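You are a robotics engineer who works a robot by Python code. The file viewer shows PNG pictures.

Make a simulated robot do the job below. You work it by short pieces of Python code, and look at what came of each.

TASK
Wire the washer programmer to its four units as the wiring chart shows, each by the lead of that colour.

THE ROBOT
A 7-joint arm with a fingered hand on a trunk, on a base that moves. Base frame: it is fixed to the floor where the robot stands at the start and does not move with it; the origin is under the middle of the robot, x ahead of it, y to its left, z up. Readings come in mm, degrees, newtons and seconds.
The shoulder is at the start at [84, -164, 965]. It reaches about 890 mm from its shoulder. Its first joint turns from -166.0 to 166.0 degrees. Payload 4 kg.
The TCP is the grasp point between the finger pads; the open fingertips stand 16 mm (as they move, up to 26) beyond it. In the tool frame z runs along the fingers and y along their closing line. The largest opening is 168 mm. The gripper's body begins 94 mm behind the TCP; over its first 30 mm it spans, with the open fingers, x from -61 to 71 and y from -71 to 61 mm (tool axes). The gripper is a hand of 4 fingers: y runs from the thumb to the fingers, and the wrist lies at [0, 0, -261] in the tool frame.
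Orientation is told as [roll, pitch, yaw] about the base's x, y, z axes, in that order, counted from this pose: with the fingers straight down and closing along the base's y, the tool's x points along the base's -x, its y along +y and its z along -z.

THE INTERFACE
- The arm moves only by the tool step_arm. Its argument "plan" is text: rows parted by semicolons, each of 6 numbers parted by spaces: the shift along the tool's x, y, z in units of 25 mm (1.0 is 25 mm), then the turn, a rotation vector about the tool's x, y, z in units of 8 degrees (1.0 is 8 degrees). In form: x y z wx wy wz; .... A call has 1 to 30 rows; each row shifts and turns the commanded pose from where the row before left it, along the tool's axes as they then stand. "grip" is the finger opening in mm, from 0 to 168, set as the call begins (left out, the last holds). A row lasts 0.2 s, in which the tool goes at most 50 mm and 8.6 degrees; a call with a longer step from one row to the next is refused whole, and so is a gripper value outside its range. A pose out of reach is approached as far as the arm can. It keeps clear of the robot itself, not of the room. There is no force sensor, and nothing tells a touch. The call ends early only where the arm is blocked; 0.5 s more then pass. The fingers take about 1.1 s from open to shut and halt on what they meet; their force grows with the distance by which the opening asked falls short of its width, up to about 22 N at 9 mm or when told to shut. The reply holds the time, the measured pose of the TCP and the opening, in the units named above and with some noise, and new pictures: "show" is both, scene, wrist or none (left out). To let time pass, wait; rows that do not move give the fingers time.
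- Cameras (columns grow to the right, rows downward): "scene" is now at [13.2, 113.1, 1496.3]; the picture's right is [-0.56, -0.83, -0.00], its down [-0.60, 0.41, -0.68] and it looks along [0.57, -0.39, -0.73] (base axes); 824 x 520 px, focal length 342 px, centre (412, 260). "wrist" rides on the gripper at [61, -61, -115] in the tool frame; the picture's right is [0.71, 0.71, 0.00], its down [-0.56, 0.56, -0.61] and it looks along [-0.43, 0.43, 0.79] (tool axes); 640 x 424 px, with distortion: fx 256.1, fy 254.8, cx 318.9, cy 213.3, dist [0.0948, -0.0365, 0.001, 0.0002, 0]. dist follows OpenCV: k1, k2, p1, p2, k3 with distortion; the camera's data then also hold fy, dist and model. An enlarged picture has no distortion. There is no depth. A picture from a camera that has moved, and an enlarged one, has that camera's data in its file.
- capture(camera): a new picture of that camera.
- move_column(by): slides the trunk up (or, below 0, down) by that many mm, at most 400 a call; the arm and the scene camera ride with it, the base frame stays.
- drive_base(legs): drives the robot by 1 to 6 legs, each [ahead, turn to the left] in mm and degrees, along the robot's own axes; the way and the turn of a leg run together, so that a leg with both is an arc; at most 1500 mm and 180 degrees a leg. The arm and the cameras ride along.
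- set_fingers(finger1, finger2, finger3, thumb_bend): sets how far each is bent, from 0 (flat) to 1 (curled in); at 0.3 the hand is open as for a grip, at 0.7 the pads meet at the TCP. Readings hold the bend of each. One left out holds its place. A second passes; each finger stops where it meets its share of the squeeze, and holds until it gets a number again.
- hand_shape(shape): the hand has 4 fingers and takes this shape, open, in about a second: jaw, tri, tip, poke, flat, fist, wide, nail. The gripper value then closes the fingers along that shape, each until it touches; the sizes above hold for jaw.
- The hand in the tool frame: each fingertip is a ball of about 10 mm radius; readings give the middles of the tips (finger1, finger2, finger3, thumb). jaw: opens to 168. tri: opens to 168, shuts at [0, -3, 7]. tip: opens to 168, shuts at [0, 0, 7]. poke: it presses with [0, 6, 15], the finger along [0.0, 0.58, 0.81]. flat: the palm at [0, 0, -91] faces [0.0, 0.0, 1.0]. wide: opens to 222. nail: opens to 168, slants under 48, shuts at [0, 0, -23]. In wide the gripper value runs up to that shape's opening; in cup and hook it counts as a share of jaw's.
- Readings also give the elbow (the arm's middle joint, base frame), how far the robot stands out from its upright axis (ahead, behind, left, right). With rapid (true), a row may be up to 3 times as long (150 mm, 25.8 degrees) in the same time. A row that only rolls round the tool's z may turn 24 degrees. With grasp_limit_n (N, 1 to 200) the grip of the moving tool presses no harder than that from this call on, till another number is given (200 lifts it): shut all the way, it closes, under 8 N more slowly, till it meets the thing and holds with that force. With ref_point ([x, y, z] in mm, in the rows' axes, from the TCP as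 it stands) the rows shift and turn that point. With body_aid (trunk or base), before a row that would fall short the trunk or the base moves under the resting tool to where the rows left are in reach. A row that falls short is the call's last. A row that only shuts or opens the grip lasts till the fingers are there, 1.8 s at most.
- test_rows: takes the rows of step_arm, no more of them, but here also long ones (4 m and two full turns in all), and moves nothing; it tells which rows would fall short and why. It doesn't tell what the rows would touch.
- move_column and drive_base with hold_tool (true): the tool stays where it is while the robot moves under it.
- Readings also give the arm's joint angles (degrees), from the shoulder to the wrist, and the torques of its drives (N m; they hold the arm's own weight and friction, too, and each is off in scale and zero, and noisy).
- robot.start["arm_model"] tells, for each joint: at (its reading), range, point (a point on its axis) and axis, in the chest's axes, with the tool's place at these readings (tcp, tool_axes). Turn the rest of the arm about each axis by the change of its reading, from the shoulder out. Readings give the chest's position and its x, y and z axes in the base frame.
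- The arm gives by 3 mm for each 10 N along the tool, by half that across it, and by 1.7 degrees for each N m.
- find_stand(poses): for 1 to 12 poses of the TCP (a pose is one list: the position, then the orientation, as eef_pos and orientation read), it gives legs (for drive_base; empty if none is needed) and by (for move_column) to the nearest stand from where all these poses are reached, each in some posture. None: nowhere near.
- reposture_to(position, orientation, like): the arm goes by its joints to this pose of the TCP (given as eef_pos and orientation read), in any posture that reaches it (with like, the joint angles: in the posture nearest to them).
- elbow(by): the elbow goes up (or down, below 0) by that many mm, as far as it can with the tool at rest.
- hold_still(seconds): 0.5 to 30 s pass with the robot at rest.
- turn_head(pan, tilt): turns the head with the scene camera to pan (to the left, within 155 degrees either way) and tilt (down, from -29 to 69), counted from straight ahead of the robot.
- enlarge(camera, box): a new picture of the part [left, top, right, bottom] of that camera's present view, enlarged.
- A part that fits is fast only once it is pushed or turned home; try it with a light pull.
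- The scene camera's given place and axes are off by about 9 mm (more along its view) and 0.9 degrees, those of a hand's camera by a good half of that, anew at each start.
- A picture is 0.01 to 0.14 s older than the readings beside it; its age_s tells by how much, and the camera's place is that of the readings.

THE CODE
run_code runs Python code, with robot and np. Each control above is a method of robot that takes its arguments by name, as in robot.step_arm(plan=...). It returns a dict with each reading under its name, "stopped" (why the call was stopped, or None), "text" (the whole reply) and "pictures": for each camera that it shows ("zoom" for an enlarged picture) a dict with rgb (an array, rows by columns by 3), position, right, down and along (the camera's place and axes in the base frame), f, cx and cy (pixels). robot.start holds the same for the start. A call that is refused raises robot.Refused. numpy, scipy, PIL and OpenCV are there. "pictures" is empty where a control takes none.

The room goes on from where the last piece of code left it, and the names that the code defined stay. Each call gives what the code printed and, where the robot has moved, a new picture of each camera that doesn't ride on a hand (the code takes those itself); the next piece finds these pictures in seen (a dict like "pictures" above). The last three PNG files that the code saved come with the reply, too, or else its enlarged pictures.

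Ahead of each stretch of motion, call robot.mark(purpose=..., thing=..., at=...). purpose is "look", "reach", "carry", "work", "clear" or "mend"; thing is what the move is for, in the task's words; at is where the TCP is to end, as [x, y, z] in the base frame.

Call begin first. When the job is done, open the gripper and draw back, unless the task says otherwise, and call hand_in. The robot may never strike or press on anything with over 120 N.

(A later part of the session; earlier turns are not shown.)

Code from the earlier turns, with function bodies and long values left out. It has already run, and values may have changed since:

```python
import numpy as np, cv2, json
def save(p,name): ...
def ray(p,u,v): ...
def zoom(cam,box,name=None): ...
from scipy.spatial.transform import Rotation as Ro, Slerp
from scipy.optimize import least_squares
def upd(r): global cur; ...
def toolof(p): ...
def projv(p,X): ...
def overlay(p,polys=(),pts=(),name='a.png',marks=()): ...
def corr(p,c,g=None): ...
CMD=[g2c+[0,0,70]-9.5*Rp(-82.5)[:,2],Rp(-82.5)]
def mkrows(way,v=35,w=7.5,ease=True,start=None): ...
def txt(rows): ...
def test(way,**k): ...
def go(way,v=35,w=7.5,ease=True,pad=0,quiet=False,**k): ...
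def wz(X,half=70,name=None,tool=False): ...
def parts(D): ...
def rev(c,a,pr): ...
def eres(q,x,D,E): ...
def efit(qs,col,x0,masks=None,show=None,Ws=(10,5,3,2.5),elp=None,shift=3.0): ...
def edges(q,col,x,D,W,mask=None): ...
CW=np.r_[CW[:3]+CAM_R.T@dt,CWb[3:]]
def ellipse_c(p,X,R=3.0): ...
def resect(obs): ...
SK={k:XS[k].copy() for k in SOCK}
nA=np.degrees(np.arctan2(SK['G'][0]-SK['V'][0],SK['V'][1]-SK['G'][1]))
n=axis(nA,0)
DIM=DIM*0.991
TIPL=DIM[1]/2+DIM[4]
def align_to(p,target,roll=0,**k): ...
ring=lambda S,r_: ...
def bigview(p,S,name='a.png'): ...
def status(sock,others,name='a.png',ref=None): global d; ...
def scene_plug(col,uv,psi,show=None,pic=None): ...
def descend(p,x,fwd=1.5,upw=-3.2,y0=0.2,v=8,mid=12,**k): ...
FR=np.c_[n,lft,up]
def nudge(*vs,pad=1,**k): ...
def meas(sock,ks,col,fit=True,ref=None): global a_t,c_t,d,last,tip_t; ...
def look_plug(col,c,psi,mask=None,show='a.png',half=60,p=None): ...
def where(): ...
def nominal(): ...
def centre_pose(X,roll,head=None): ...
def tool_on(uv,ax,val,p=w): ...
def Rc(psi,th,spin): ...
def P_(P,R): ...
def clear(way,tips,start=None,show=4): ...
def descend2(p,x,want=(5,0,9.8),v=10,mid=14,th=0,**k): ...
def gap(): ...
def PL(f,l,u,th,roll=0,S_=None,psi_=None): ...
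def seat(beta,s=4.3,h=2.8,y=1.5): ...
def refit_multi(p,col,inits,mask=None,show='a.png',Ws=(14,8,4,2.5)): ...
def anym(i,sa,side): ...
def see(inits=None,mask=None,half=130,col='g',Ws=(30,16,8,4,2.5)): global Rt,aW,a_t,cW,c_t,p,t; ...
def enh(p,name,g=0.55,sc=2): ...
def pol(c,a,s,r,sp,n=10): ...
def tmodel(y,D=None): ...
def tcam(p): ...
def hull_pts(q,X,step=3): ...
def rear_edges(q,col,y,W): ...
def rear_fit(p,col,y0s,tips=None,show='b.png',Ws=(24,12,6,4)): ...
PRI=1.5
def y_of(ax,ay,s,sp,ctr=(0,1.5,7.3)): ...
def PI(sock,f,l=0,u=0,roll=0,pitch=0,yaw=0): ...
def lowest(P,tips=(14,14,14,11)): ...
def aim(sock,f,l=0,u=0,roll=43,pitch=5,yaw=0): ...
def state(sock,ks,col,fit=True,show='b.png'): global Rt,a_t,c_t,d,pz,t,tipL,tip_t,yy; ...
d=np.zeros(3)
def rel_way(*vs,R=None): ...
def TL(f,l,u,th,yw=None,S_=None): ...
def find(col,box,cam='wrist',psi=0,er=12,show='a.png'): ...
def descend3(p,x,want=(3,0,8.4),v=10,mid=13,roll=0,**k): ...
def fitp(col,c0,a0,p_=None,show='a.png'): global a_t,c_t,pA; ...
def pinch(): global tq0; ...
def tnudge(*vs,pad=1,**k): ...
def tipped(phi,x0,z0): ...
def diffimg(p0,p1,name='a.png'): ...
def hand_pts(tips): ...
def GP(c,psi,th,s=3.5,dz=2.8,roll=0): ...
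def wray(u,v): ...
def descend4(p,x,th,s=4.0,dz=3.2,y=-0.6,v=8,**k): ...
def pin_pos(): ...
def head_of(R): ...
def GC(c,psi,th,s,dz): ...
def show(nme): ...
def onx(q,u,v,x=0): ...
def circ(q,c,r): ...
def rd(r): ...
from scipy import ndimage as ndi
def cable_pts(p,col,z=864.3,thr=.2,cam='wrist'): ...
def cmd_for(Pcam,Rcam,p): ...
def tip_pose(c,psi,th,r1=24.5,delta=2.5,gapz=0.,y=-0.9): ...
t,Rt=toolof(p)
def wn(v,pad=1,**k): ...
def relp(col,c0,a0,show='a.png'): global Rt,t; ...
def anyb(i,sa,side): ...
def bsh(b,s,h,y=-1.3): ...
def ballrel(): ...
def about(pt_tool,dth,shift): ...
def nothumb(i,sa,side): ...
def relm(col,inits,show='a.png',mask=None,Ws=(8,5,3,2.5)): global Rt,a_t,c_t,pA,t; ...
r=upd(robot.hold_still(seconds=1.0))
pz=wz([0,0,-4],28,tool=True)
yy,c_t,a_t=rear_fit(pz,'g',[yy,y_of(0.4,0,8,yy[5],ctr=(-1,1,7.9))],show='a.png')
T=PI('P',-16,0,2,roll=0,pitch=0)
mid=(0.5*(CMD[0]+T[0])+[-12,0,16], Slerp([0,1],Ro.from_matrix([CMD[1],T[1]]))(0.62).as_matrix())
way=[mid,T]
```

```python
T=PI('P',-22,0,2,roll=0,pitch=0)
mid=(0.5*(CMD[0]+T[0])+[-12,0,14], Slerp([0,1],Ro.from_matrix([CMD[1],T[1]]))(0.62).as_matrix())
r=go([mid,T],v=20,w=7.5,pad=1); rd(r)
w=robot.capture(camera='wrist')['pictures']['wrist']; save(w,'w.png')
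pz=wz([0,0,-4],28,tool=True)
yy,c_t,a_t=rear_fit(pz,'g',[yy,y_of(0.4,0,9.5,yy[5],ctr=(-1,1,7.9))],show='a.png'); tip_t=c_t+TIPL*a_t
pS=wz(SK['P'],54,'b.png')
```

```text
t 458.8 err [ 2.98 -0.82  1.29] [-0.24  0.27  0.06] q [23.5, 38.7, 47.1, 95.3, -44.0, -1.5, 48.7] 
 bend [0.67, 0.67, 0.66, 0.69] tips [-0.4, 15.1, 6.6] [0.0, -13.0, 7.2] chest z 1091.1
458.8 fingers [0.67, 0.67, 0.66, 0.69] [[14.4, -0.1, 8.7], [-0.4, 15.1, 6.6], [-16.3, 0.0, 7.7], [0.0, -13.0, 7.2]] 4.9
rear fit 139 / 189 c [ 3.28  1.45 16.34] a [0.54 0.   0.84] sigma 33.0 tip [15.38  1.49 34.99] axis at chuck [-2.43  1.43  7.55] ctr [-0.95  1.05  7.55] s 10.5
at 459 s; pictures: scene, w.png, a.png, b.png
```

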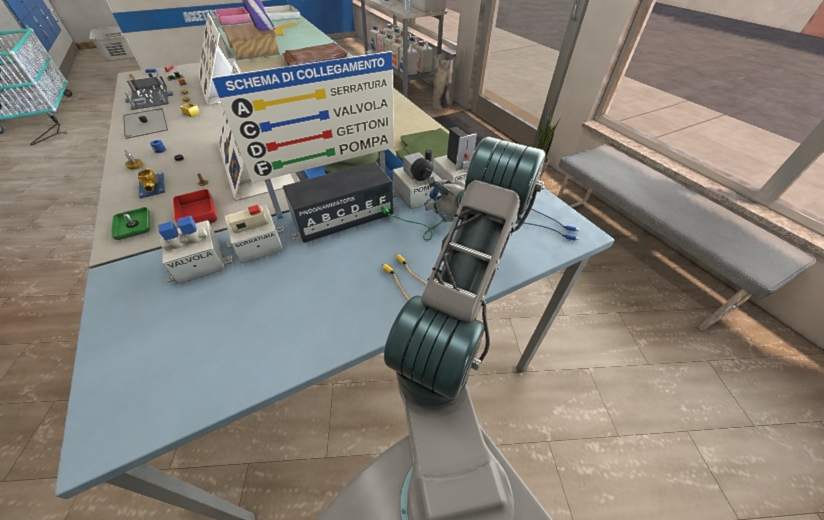

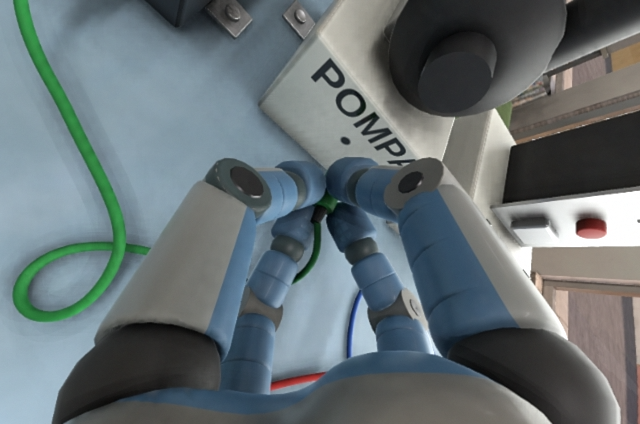

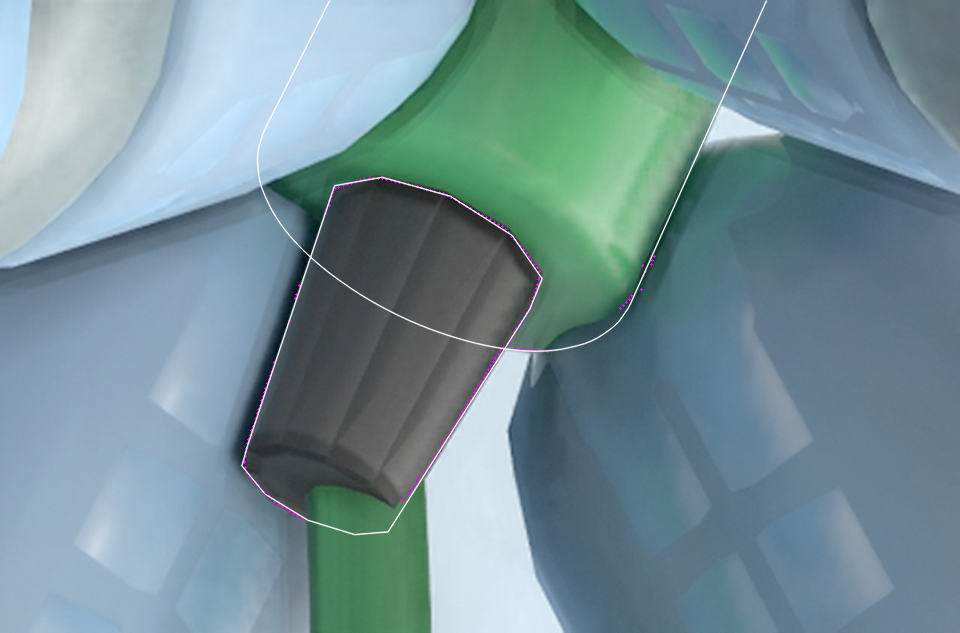

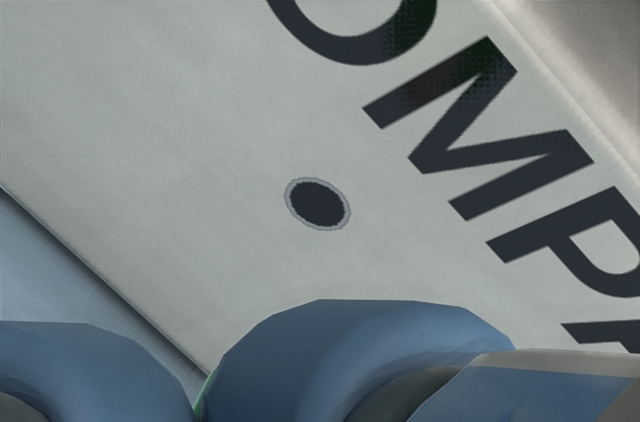

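```python
import cv2
def dark(p):
    g=p['rgb'].astype(float).mean(2); bg=ndi.gaussian_filter(ndi.maximum_filter(g,41),10); return np.clip(1-g/bg,0,1)
def handmask(p,mg=5):
    q=tcam(p); T_=np.array(cur['fingertips']); P,Rr,N=hand_pts([max(9,v) for v in (T_[0,0],T_[1,1],-T_[2,0],-T_[3,1])]); k=P[:,2]>-95; P,Rr=P[k],Rr[k]
    uv=projv(q,P); dep=(P-q['position'])@q['along']; m=np.zeros(p['rgb'].shape[:2],np.uint8)
    for (u,v),r_,z_ in zip(uv,Rr,dep):
        if z_>20 and abs(u)<5000 and abs(v)<5000: cv2.circle(m,(int(u),int(v)),int(q['f']*(r_+mg)/z_),1,-1)
    return m>0
def smp(I,uv): return ndi.map_coordinates(I,[uv[:,1]-.5,uv[:,0]-.5],order=1,mode='nearest')
def okpts(p,uv,m):
    H_,W_=m.shape; return (uv[:,0]>10)&(uv[:,0]<W_-10)&(uv[:,1]>10)&(uv[:,1]<H_-10)&(smp(m.astype(float),uv)<.01)
SIG=(7,3,1.2)
def face_ref(p,Xs,L=(-48,48),U=(-6,32),inv=False):
    l,u=np.meshgrid(np.arange(*L,.5),np.arange(*U,.5)); G=np.c_[np.zeros(l.size),l.ravel(),u.ravel()]@FR.T
    uv=projv(corr(p,CW),Xs+G); k=okpts(p,uv,handmask(p)); D=dark(p); V=[smp(ndi.gaussian_filter(D,s),uv) for s in SIG]
    g=smp(ndi.gaussian_gradient_magnitude(D,3),uv); k&=g>0.006
    i=np.where(k)[0]; i=i[::max(1,len(i)//2500)]
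    return dict(Xs=Xs,G=G[i],V=[v[i] for v in V])
def face_reg(p,ref,d0=np.zeros(3)):
    q=corr(p,CW); D=dark(p); m=handmask(p); x=np.r_[d0,0,0,0.]
    W=lambda x,G: projv(q,ref['Xs']+x[:3]+Ro.from_rotvec(np.radians(x[3:])).apply(G))
    for j,s in enumerate(SIG):
        I=ndi.gaussian_filter(D,s); k=okpts(p,W(x,ref['G']),m); G=ref['G'][k]; V=ref['V'][j][k]
        f=lambda x: np.r_[(smp(I,W(x,G))-V)*(300/len(G))**.5/.1,(x[:3]-d0)/3,x[3:]/.3]
        sol=least_squares(f,x,loss='soft_l1',diff_step=None,x_scale=[1,1,1,.3,.3,.3],max_nfev=25); x=sol.x
    cc=np.corrcoef(smp(I,W(x,G)),V)[0,1]; print('reg n',len(G),'corr %.3f'%cc,'d',FR.T@x[:3],'rot',x[3:]); return x[:3],cc
def sock_pos(p,k,w_=0.35,r0=3.28):
    q=corr(p,CW); c,rr=ellipse_c(p,SK[k]); o,dr_=ray(q,*c); dr_=dr_/np.linalg.norm(dr_); s0=(SK[k]-o)@dr_
    X_=o+dr_*s0*(1+w_*(r0/rr-1)); print('socket',k,'rr %.3f'%rr,'off',FR.T@(X_-SK[k])); return X_
def tipstate(sock,p,Xs_,col,fit=True):
    global d,t,Rt,tipL,yy,c_t,a_t,tip_t,pz
    if fit:
        pz=wz([0,0,-4],28,tool=True); yy,c_t,a_t=rear_fit(pz,col,[yy],show='a.png'); tip_t=c_t+TIPL*a_t
    t,Rt=toolof(p); d=Xs_-SK[sock]; aw=FR.T@Rt@a_t; tipL=FR.T@(t+Rt@tip_t-Xs_)
    print('PIN TIP rel',sock,tipL,'yaw %.1f nose-down %.1f'%(np.degrees(np.arctan2(aw[1],aw[0])),-np.degrees(np.arcsin(aw[2]))))
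pR=zoom('wrist',[265,45,445,185])
XsS=sock_pos(pS,'P'); tS,RS=toolof(pS); s_tool=RS.T@(XsS-tS)
Xs=sock_pos(pR,'P'); tR,RR=toolof(pR); s_tool2=RR.T@(Xs-tR); print('socket in tool',s_tool,s_tool2)
Xs=tR+RR@(0.5*(s_tool+s_tool2)); ref=face_ref(pR,Xs); tipstate('P',pR,Xs,'g',fit=False)
tq0=np.array(cur['joint torques'])
mv=np.array([-3.5,0,0])-tipL
robot.mark(purpose='work',thing='green plug into the POMPA socket',at=[float(v) for v in CMD[0]+FR@(mv+[14,0,0])])
r=nudge(mv*[.4,.8,.8],mv*[.4,.2,.2],mv*[.2,0,0],pad=1)
p2=zoom('wrist',[265,55,445,195],'b.png'); dd,cc=face_reg(p2,ref); tipstate('P',p2,Xs+dd,'g')
if cc>0.85 and np.abs(tipL[1:]).max()<3.5 and tipL[0]<0:
    tq0=np.array(cur['joint torques']); g=-tipL[0]
    r=nudge([g*.4,-tipL[1],-tipL[2]],[g*.6,0,0],[2,0,0],[2,0,0],[2,0,0],pad=1)
    p3=zoom('wrist',[265,60,445,200],'c.png'); dd,cc=face_reg(p3,ref,dd); tipstate('P',p3,Xs+dd,'g')
```

```text
socket P rr 3.274 off [ 0.4   0.99 -0.28]
socket P rr 3.249 off [ 0.73  0.83 -0.59]
socket in tool [22.62 -1.86 53.98] [22.55 -1.69 54.43]
PIN TIP rel P [-19.98  -3.39   4.59] yaw 0.3 nose-down 0.5
t 459.7 None err [-0.32 -0.32  3.08] tips [-0.4, 15.1, 6.6] [0.0, -13.0, 7.2] dq [-0.9  -0.42 -0.64 -0.26  0.23 -0.03 -0.01]
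reg n 2881 corr 0.974 d [ 0.04  0.13 -0.62] rot [ 0.57  0.17 -0.08]
rear fit 141 / 178 c [ 3.24  1.34 16.31] a [ 0.54 -0.    0.84] sigma 32.6 tip [15.23  1.32 35.03] axis at chuck [-2.37  1.35  7.55] ctr [-0.95  1.05  7.55] s 10.4
PIN TIP rel P [-4.17  0.79  0.02] yaw 0.4 nose-down 0.8
t 461.2 None err [-2.62 -0.88  2.1 ] tips [-0.4, 15.1, 6.6] [0.2, -11.7, 7.0] dq [-0.56 -1.61 -0.21 -1.53 -0.15 -0.59  0.07]
reg n 2474 corr 0.976 d [-1.29  0.37  0.07] rot [ 0.54  0.17 -0.29]
rear fit 164 / 204 c [ 3.33  0.91 16.3 ] a [ 0.59 -0.07  0.81] sigma 36.1 tip [16.36 -0.63 34.25] axis at chuck [-2.73  1.63  7.95] ctr [-1.25  1.7   7.95] s 10.3
PIN TIP rel P [2.86 0.95 1.5 ] yaw 4.2 nose-down -2.5
at 461 s; pictures: scene, b.png, c.png, a.png
```

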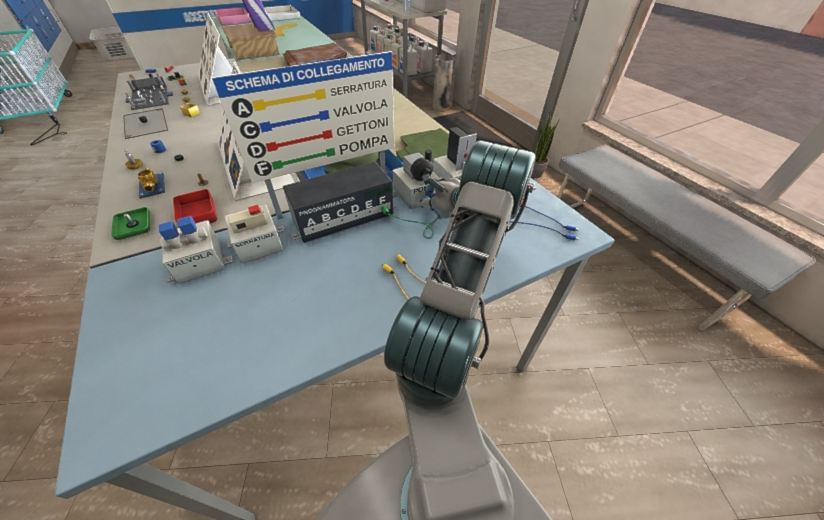

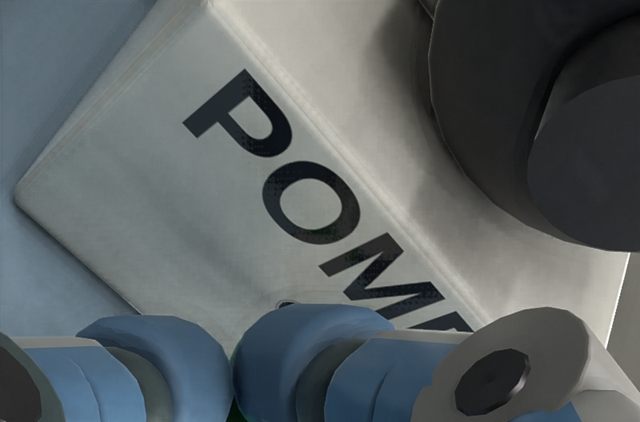

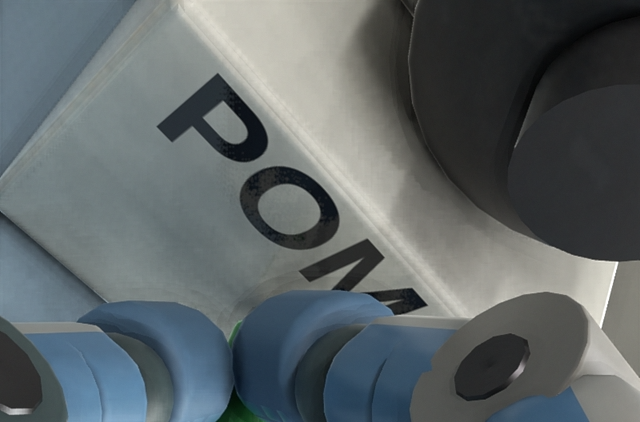

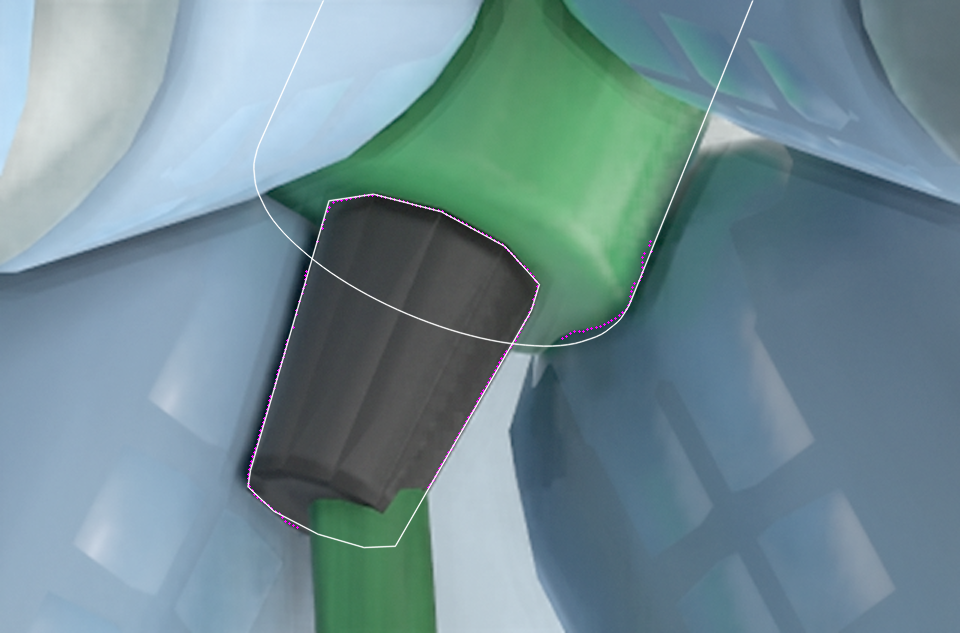

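```python
r=nudge([0.5,1.6,1.0],[2.2,0,0],[2.3,0,0],pad=1)
p3=zoom('wrist',[265,60,445,200],'c.png'); dd,cc=face_reg(p3,ref,dd); tipstate('P',p3,Xs+dd,'g')
```

```text
t 462.0 None err [-5.87 -1.91  2.  ] tips [-0.4, 15.1, 6.6] [0.2, -11.7, 7.0] dq [-2.65 -2.88 -0.81 -2.35 -0.94 -1.08  0.01]
reg n 2315 corr 0.965 d [ 0.22  0.3  -0.14] rot [ 0.46  0.25 -0.24]
rear fit 123 / 192 c [-0.19  5.12 22.78] a [ 0.6  -0.04  0.8 ] sigma 36.7 tip [13.06  4.15 40.62] axis at chuck [-11.16   5.92   8.  ] ctr [-1.25  1.7   8.  ] s 18.4
PIN TIP rel P [ 8.17 -2.82 -4.34] yaw 2.6 nose-down -2.9
at 462 s; pictures: scene, c.png, a.png
```

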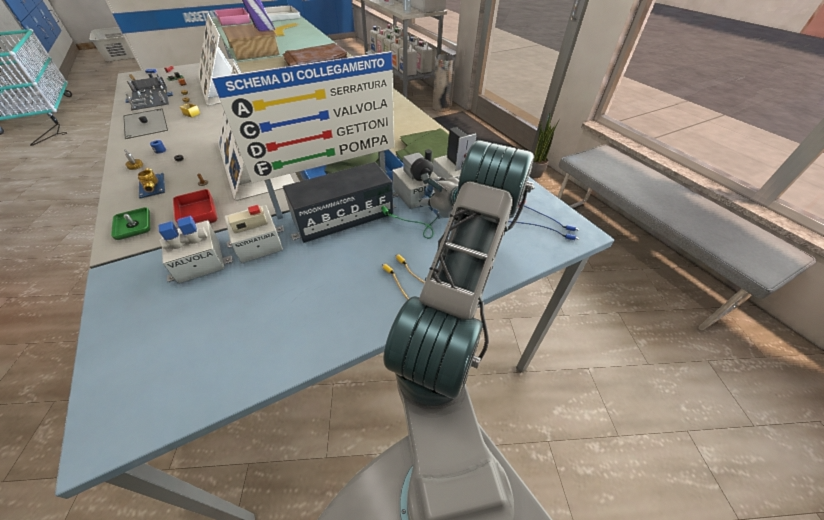

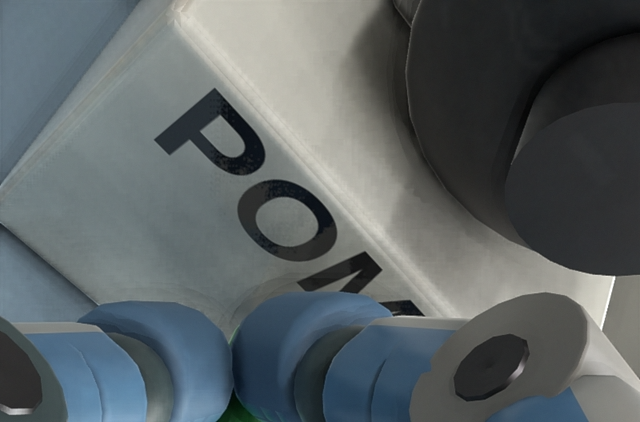

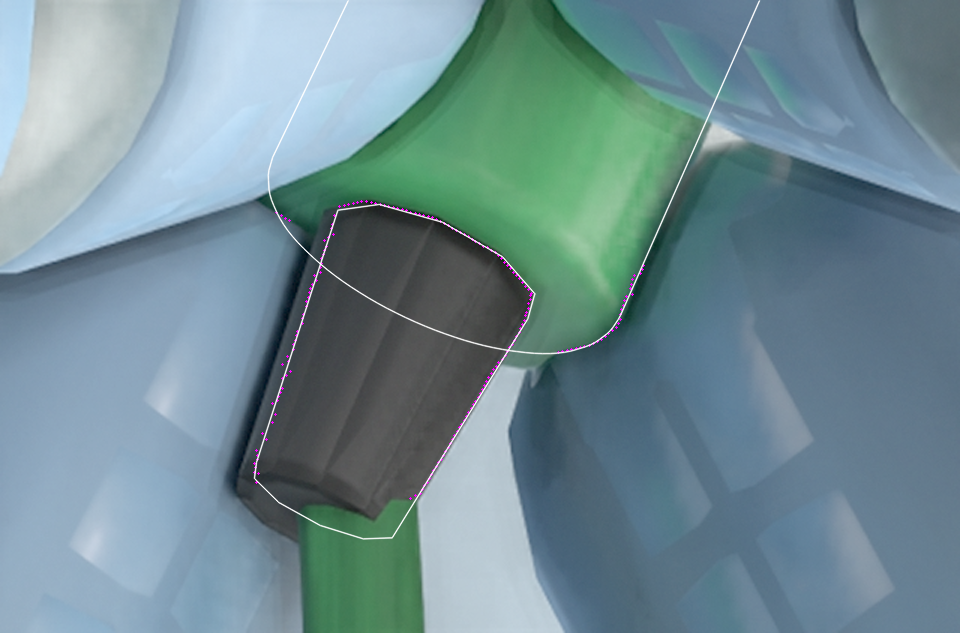

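```python
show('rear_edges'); print(PRI)
def yfrom(c,a,sp): a=np.array(a,float); return np.r_[c,a[0]/a[2],a[1]/a[2],sp]
y0=yfrom([3.1,0.9,15.8],[0.59,-0.06,0.81],yy[5])
yy,c_t,a_t=rear_fit(pz,'g',[y0,y0+[0,0,-0.5,0,0,0],y0+[0,0,0,0,0,.15],y0+[-.3,0,-.5,0.03,0,0]],show='a.png',Ws=(14,8,5,4)); tip_t=c_t+TIPL*a_t
tipstate('P',p3,Xs+dd,'g',fit=False)
```

```text
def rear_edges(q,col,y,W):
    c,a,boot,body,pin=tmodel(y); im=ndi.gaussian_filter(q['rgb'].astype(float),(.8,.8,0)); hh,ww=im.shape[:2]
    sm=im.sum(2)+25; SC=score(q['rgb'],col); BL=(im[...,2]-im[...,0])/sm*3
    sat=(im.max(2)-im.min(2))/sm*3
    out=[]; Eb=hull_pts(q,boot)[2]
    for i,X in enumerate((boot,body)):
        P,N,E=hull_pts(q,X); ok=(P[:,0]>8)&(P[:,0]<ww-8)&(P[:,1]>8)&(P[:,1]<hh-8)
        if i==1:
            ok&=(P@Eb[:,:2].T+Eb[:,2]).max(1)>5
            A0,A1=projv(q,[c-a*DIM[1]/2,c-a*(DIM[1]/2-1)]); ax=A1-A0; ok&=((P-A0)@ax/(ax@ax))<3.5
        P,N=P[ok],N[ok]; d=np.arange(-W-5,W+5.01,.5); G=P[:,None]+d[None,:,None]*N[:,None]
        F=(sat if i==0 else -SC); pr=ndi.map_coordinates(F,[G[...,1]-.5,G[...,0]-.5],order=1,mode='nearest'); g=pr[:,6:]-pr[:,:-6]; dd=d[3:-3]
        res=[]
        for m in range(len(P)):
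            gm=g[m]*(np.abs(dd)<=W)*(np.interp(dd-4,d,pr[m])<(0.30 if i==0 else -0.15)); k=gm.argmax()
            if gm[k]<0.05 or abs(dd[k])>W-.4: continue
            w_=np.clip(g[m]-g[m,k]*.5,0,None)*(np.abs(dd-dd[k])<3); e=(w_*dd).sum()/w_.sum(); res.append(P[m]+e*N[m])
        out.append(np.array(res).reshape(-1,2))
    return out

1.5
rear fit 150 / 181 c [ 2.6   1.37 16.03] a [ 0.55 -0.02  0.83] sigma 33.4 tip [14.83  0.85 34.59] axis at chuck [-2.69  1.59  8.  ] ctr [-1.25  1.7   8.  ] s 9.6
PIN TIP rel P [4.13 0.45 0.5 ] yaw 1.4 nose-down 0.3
at 462 s; pictures: a.png
```

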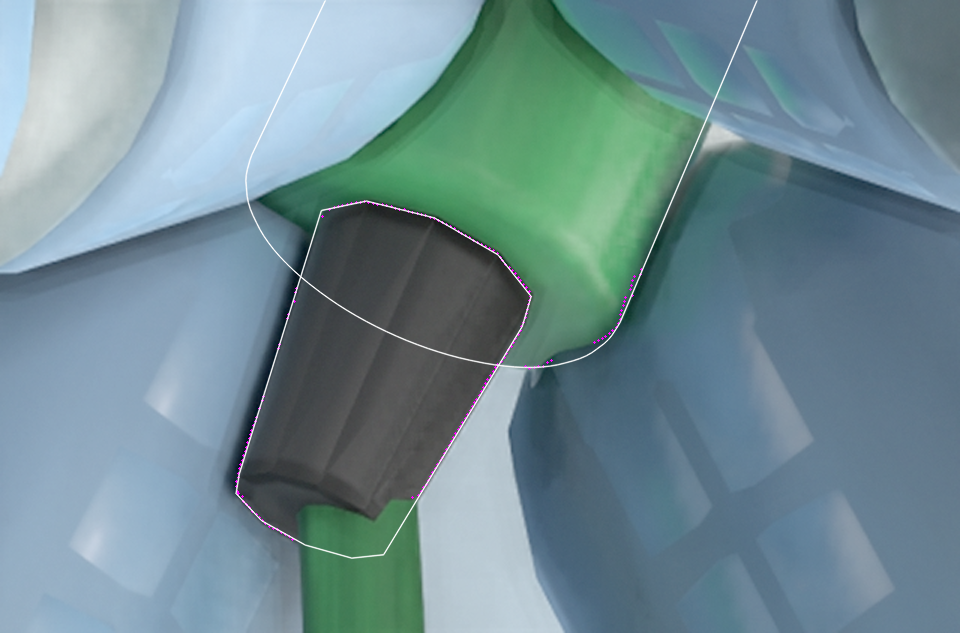

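```python
def tipstate(sock,p,Xs_,col,fit=True):
    global d,t,Rt,tipL,yy,c_t,a_t,tip_t,pz
    if fit:
        pz=wz([0,0,-4],28,tool=True); a0=np.r_[yy[3:5],1]; a0/=np.linalg.norm(a0)
        yy,c_t,a_t=rear_fit(pz,col,[yy,yy-np.r_[.7*a0,0,0,0],yy+np.r_[.7*a0,0,0,0],yy-np.r_[1.5*a0,0,0,0]],show='a.png',Ws=(16,9,5,4)); tip_t=c_t+TIPL*a_t
    t,Rt=toolof(p); d=Xs_-SK[sock]; aw=FR.T@Rt@a_t; tipL=FR.T@(t+Rt@tip_t-Xs_)
    print('PIN TIP rel',sock,tipL,'yaw %.1f nose-down %.1f'%(np.degrees(np.arctan2(aw[1],aw[0])),-np.degrees(np.arcsin(aw[2]))),' hand',FR.T@(t-Xs_))
r=nudge([2,0.3,0],[2,0,0],[2,0,0],pad=1)
p3=zoom('wrist',[265,60,445,200],'c.png'); dd,cc=face_reg(p3,ref,dd); tipstate('P',p3,Xs+dd,'g')
```

```text
t 462.9 None err [-5.48 -2.79  3.  ] tips [-0.4, 15.1, 6.6] [0.2, -11.7, 7.0] dq [-3.78 -3.66 -1.47 -2.98 -0.93 -1.66 -0.02]
reg n 1993 corr 0.870 d [-1.04  0.55  0.04] rot [ 0.52  0.62 -0.33]
rear fit 158 / 191 c [ 2.91  0.75 14.9 ] a [ 0.57 -0.04  0.82] sigma 35.0 tip [15.65 -0.04 33.1 ] axis at chuck [-2.29  1.07  7.47] ctr [-1.65  1.7   7.47] s 9.1
PIN TIP rel P [8.58 1.48 1.96] yaw 2.1 nose-down -1.2  hand [-27.63   1.35   7.37]
at 463 s; pictures: scene, c.png, a.png
```

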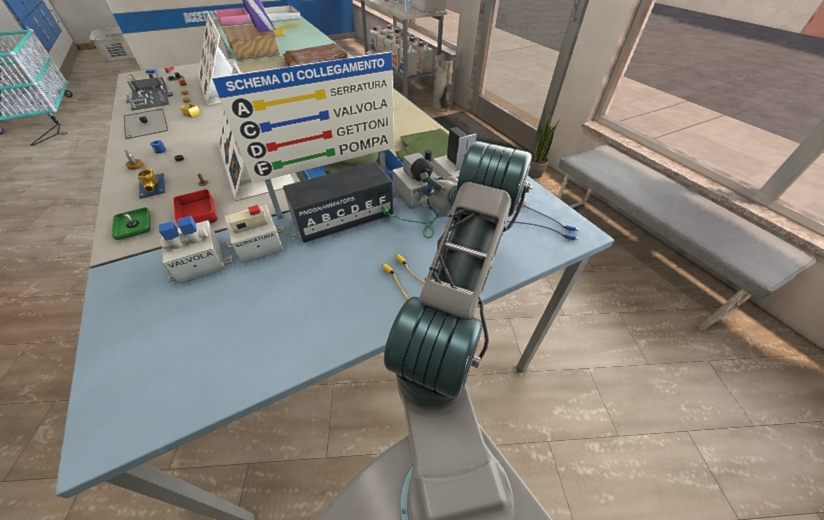

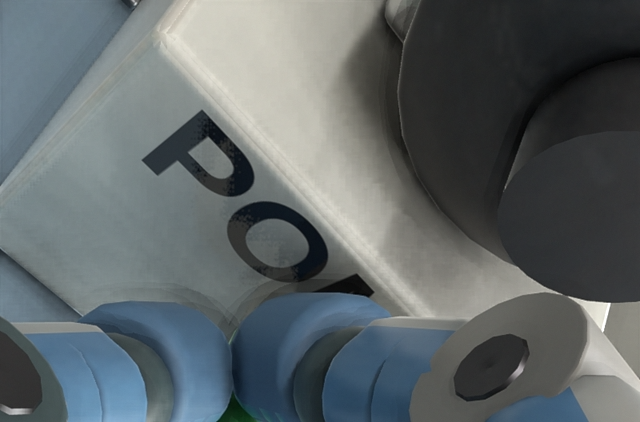

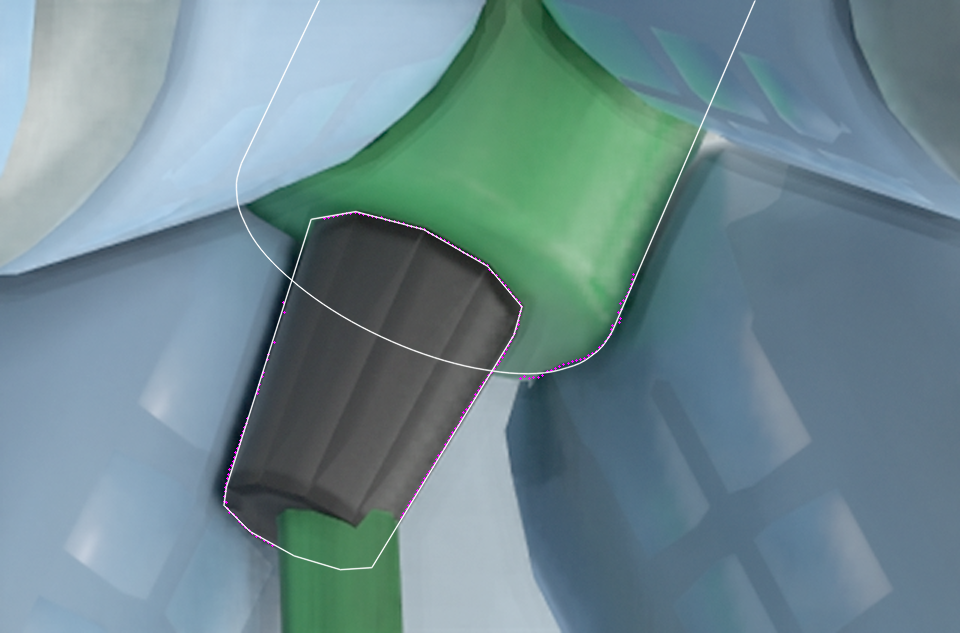

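```python
r=nudge([2.25,0,-0.3],[2.25,0,-0.2],pad=1)
p3=zoom('wrist',[255,65,435,205],'c.png'); dd,cc=face_reg(p3,ref,dd); tipstate('P',p3,Xs+dd,'g')
```

```text
t 463.7 None err [-6.86 -1.78  2.8 ] tips [-0.4, 15.1, 6.6] [0.2, -11.7, 7.0] dq [-3.32 -3.94 -0.58 -3.6  -0.62 -1.88 -0.02]
reg n 1909 corr 0.841 d [1.21 0.48 1.36] rot [ 0.48  0.57 -0.43]
rear fit 115 / 137 c [ 7.17 -4.42  5.07] a [ 0.56 -0.01  0.83] sigma 33.8 tip [19.52 -4.67 23.55] axis at chuck [ 8.78 -4.46  7.47] ctr [-3.7   1.7   7.47] s -2.9
PIN TIP rel P [ 6.08  5.98 11.36] yaw 0.6 nose-down 0.1  hand [-24.35   1.33   8.25]
at 464 s; pictures: scene, c.png, a.png
```

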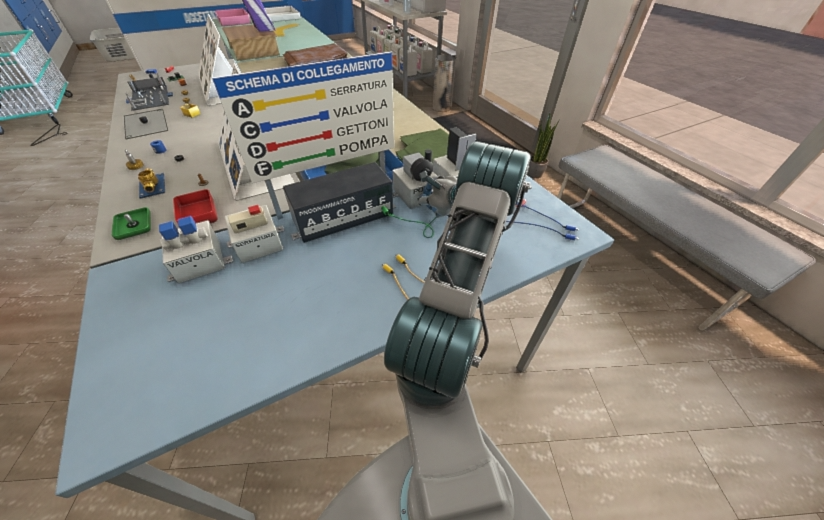

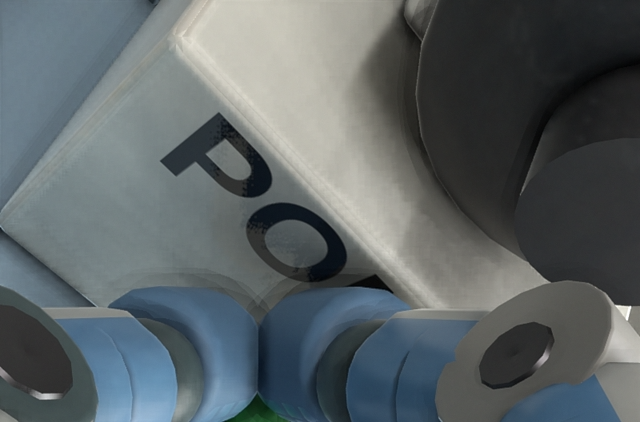

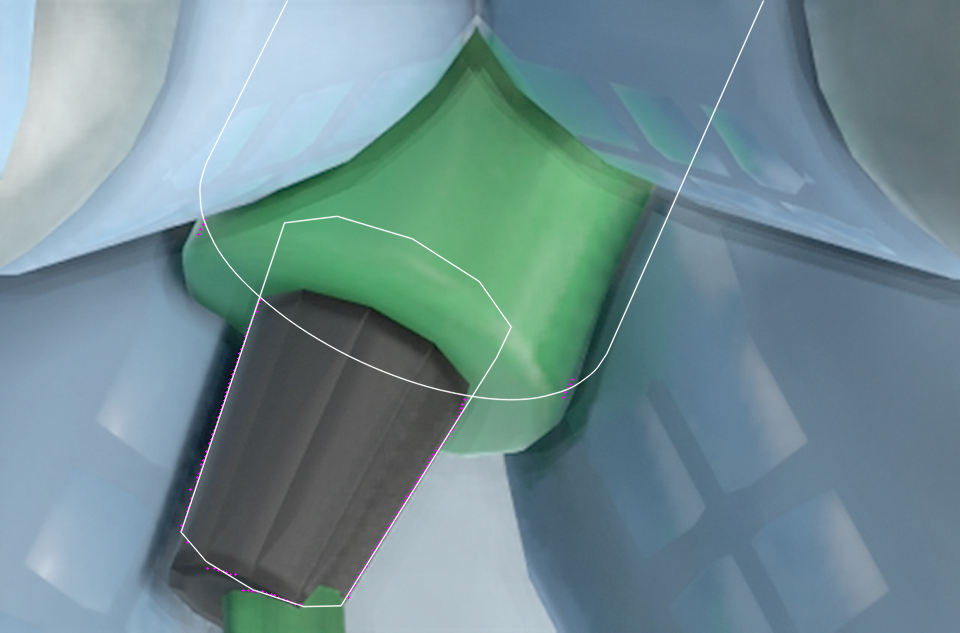

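```python
rd(cur)
y0=yfrom([2.91,0.75,14.9],[0.57,-0.02,0.82],yy[5]); a0=np.array([0.57,-0.02,0.82,0,0,0])
yy,c_t,a_t=rear_fit(pz,'g',[y0-k*a0+[0,0,0,0,0,j] for k in (2.5,3.3,4.1) for j in (0,.3)],show='a.png',Ws=(16,9,5,4)); tip_t=c_t+TIPL*a_t
tipstate('P',p3,Xs+dd,'g',fit=False)
```

```text
463.7 fingers [0.69, 0.67, 0.64, 0.69] [[11.8, 0.4, 7.2], [-0.4, 15.1, 6.6], [-19.2, -0.1, 9.1], [0.2, -11.7, 7.0]] 2.1
rear fit 202 / 248 c [-0.17  1.37 13.59] a [ 0.56 -0.02  0.83] sigma 34.1 tip [12.27  1.02 32.01] axis at chuck [-4.3   1.49  7.47] ctr [-3.7   1.7   7.47] s 7.4
PIN TIP rel P [9.06 0.35 0.59] yaw 0.9 nose-down -0.2  hand [-24.35   1.33   8.25]
at 464 s; pictures: a.png
```

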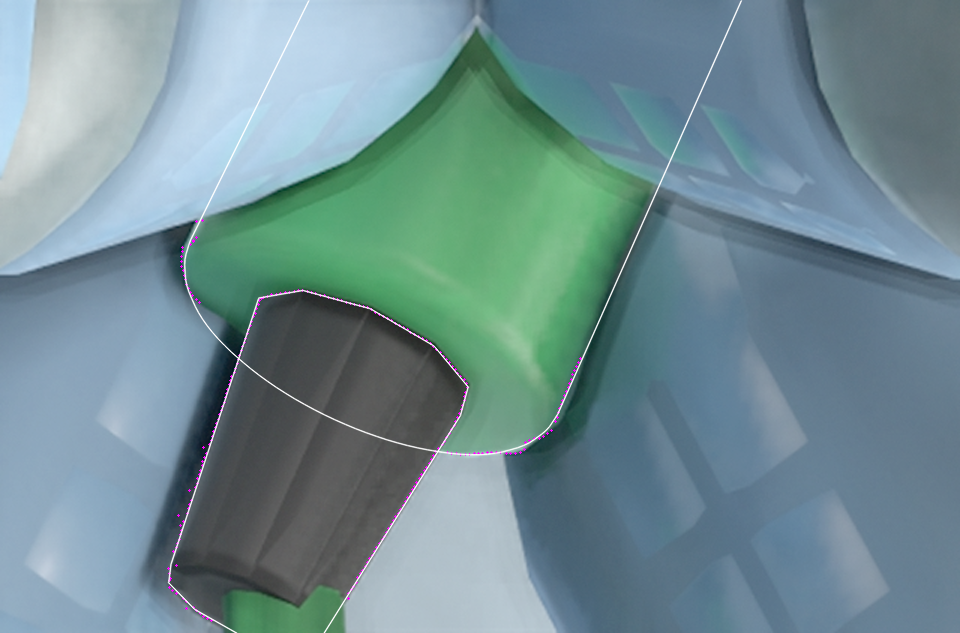

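```python
r=nudge([-3,0,-0.3],[-3,0,-0.3],[-3,0,0],pad=1)
p3=zoom('wrist',[255,65,435,205],'c.png'); dd,cc=face_reg(p3,ref,dd)
pz=wz([0,0,-4],28,tool=True); a0=np.array([0.57,-0.02,0.82,0,0,0])
yy,c_t,a_t=rear_fit(pz,'g',[yy+k*a0+[j,0,0,0,0,0] for k in (0,1.2,2.4,3.6) for j in (0,1)],show='a.png',Ws=(16,9,5,4)); tip_t=c_t+TIPL*a_t
tipstate('P',p3,Xs+dd,'g',fit=False)
```

```text
t 464.6 None err [ 0.81 -1.61  4.2 ] tips [-0.4, 15.1, 6.6] [0.2, -11.7, 7.0] dq [-0.74 -1.21  2.12  0.7   0.04  0.76 -0.02]
reg n 1892 corr 0.857 d [-1.12 -0.6  -0.49] rot [ 0.31  0.45 -0.43]
rear fit 190 / 247 c [ 0.17  1.73 13.98] a [0.55 0.   0.84] sigma 33.4 tip [12.4   1.77 32.54] axis at chuck [-4.05  1.71  7.57] ctr [-3.65  1.7   7.57] s 7.7
PIN TIP rel P [9.12 0.47 0.61] yaw 0.2 nose-down -0.3  hand [-24.92   2.08   8.  ]
at 465 s; pictures: scene, c.png, a.png
```

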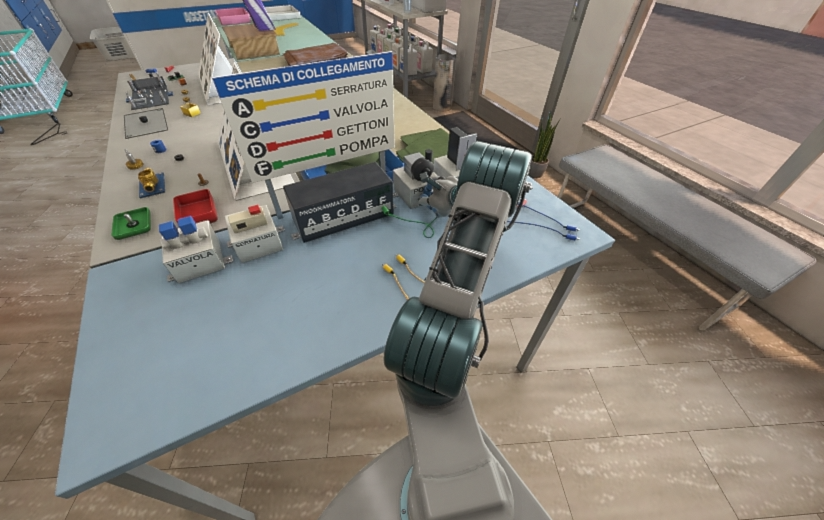

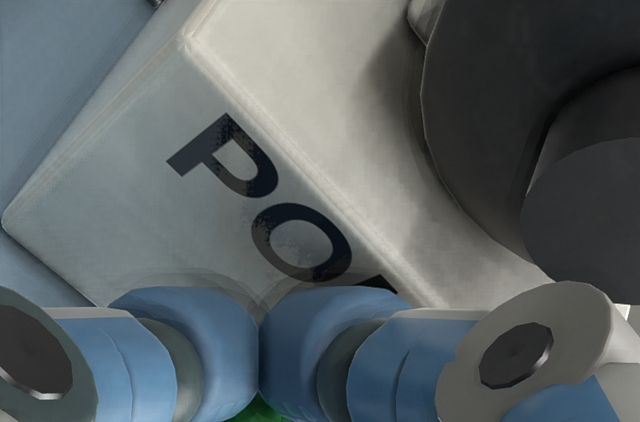

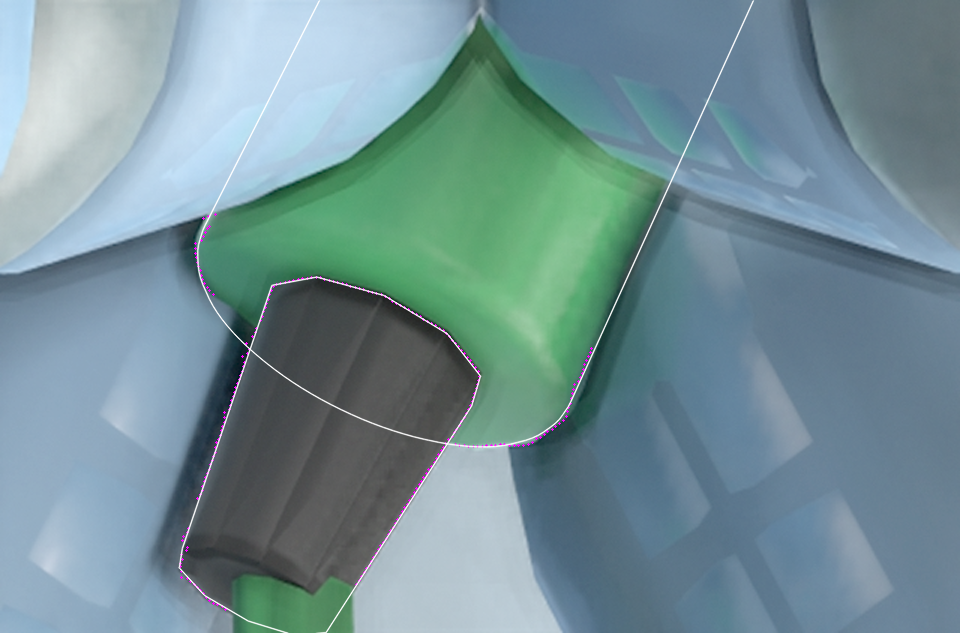

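```python
robot.mark(purpose='clear',thing='second green plug',at=[float(v) for v in CMD[0]-75*n])
r=nudge([1.0,0,1.2],pad=0)
r=upd(robot.set_fingers(finger1=0.678,finger2=0.64,finger3=0.60,thumb_bend=0.62)); rd(r)
r=nudge([-5,0,2.5],[-11,0,0.5],[-14,0,0],[-10,0,0],pad=0); rd(r)
w=robot.capture(camera='wrist')['pictures']['wrist']; save(w,'w.png')
pS=wz(SK['P']-12*n,45,'a.png')
```

```text
t 465.0 None err [ 0.11 -1.58  3.  ] tips [-0.4, 15.1, 6.6] [0.2, -11.7, 7.0] dq [-0.77 -2.19  1.43  0.13 -0.13  0.42  0.03]
466.3 fingers [0.68, 0.65, 0.61, 0.62] [[12.2, -0.2, 7.1], [0.3, 19.5, 7.3], [-26.3, 0.0, 9.7], [-0.7, -26.5, 6.9]] 15.2
t 467.6 None err [ 1.06 -0.86  2.  ] tips [-0.4, 21.6, 6.7] [0.0, -26.4, 6.2] dq [ 1.   -0.47  1.24 -0.09 -0.12  0.27  0.05]
467.6 fingers [0.67, 0.64, 0.61, 0.62] [[16.0, -0.6, 6.7], [-0.4, 21.6, 6.7], [-29.7, 0.3, 6.8], [0.0, -26.4, 6.2]] 15.8
at 468 s; pictures: scene, w.png, a.png
```

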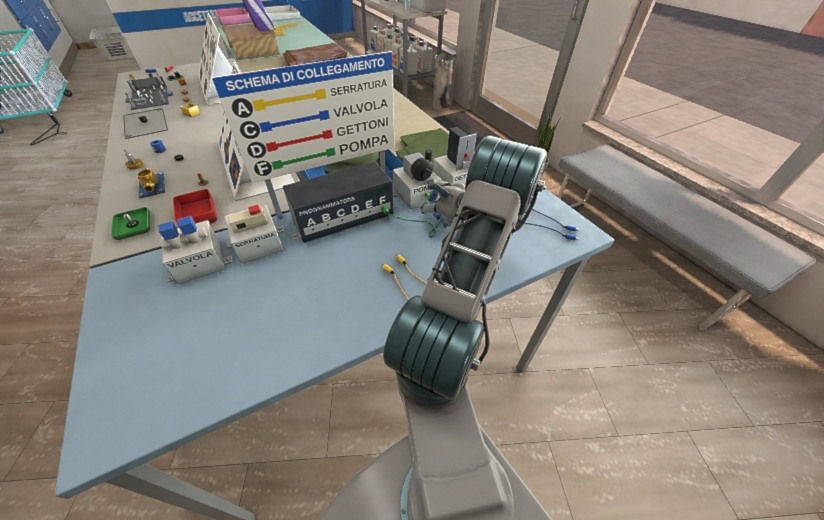

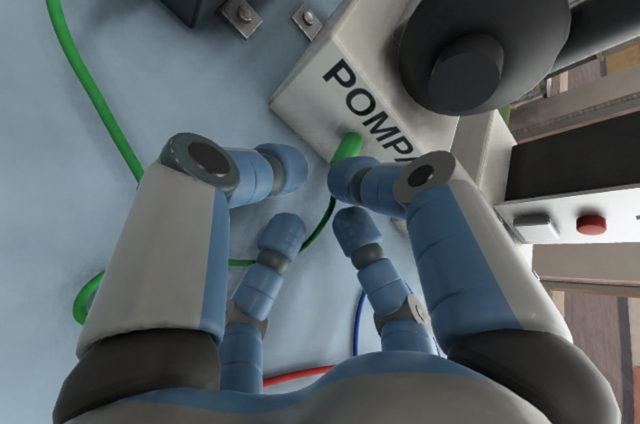

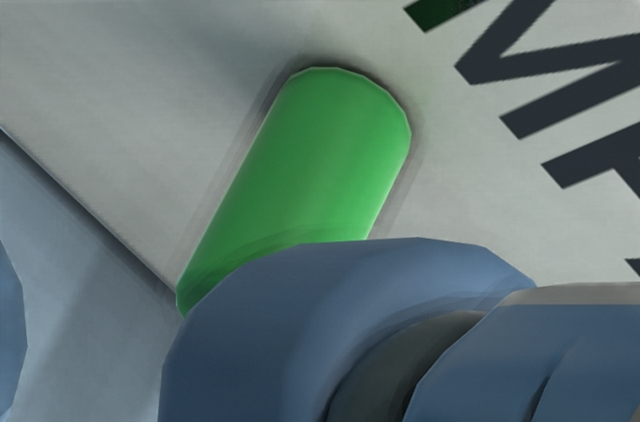

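```python
p4=zoom('wrist',[300,55,420,185]); dd,cc=face_reg(p4,ref,np.zeros(3))
def seatcheck(p,Xs_,col,name='a.png'):
    q=corr(p,CW); out=[]
    c=Xs_-13.19*n
    y=efit([q],col,np.r_[c,nA,0],[lambda i,sa,side:(sa>0) if i==0 else np.zeros(len(sa),bool)],Ws=(6,4,2.5),elp=(0,.3))
    # depth along the socket's axis only
    E=edges(q,col,y,DIM,3,lambda i,sa,side:(sa>0) if i==0 else np.zeros(len(sa),bool))
    s=least_squares(lambda z: np.r_[eres(q,np.r_[c+FR@z,nA,0],DIM,E),z[1:]/0.02],np.zeros(3),loss='cauchy')
    print('body offset from fully seated (fwd,left,up)',s.x,' free fit',FR.T@(y[:3]-c))
    overlay(q,[rev(c,n,parts(DIM)[0])],E,name)
seatcheck(p4,Xs+dd,'g')
```

```text
reg n 4158 corr 0.944 d [ 0.17  0.18 -1.59] rot [ 0.58  0.41 -0.41]
efit [ 712.87 -420.43  899.25   -6.77    0.02] sd [0.26 0.15 0.24 0.24 0.15] res 0.08 [[102, 0, 0]]
body offset from fully seated (fwd,left,up) [ 0.26  0.1  -0.  ]  free fit [-0.13  0.45  0.36]
at 468 s; pictures: a.png
```

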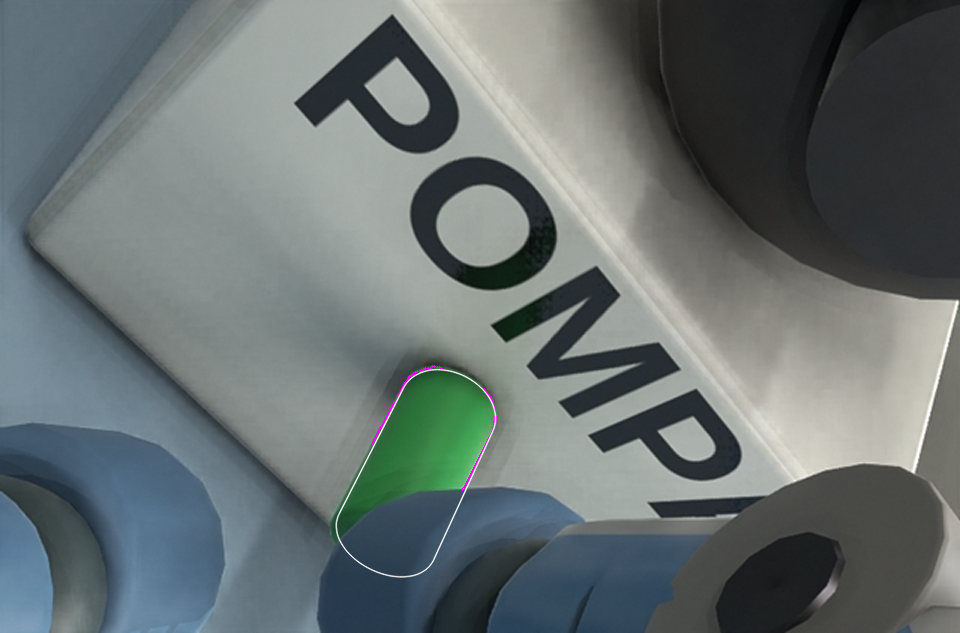

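```python
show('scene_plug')
s=zoom('scene',[370,235,470,335],'s.png')
c1,h1=find('y',[378,256,402,280],cam='scene',psi=14,er=8,show='a.png')
c2,h2=find('y',[392,247,416,271],cam='scene',psi=14,er=8,show='b.png')
```

```text
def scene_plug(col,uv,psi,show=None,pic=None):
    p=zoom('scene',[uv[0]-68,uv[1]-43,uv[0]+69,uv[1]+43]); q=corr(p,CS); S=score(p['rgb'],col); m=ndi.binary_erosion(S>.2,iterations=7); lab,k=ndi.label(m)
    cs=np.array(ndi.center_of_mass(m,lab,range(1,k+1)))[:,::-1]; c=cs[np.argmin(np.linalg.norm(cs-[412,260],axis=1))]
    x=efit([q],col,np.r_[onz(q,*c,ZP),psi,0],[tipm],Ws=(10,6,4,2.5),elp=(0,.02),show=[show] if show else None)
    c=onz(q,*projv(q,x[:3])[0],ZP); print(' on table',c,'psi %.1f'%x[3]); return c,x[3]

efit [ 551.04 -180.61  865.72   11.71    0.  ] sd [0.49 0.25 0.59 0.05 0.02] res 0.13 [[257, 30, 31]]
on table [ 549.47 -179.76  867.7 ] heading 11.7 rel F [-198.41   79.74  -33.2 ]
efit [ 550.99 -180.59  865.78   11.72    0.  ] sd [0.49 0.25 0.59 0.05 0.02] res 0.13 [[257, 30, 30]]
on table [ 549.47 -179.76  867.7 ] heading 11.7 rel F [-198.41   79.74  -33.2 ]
at 468 s; pictures: s.png, a.png, b.png
```

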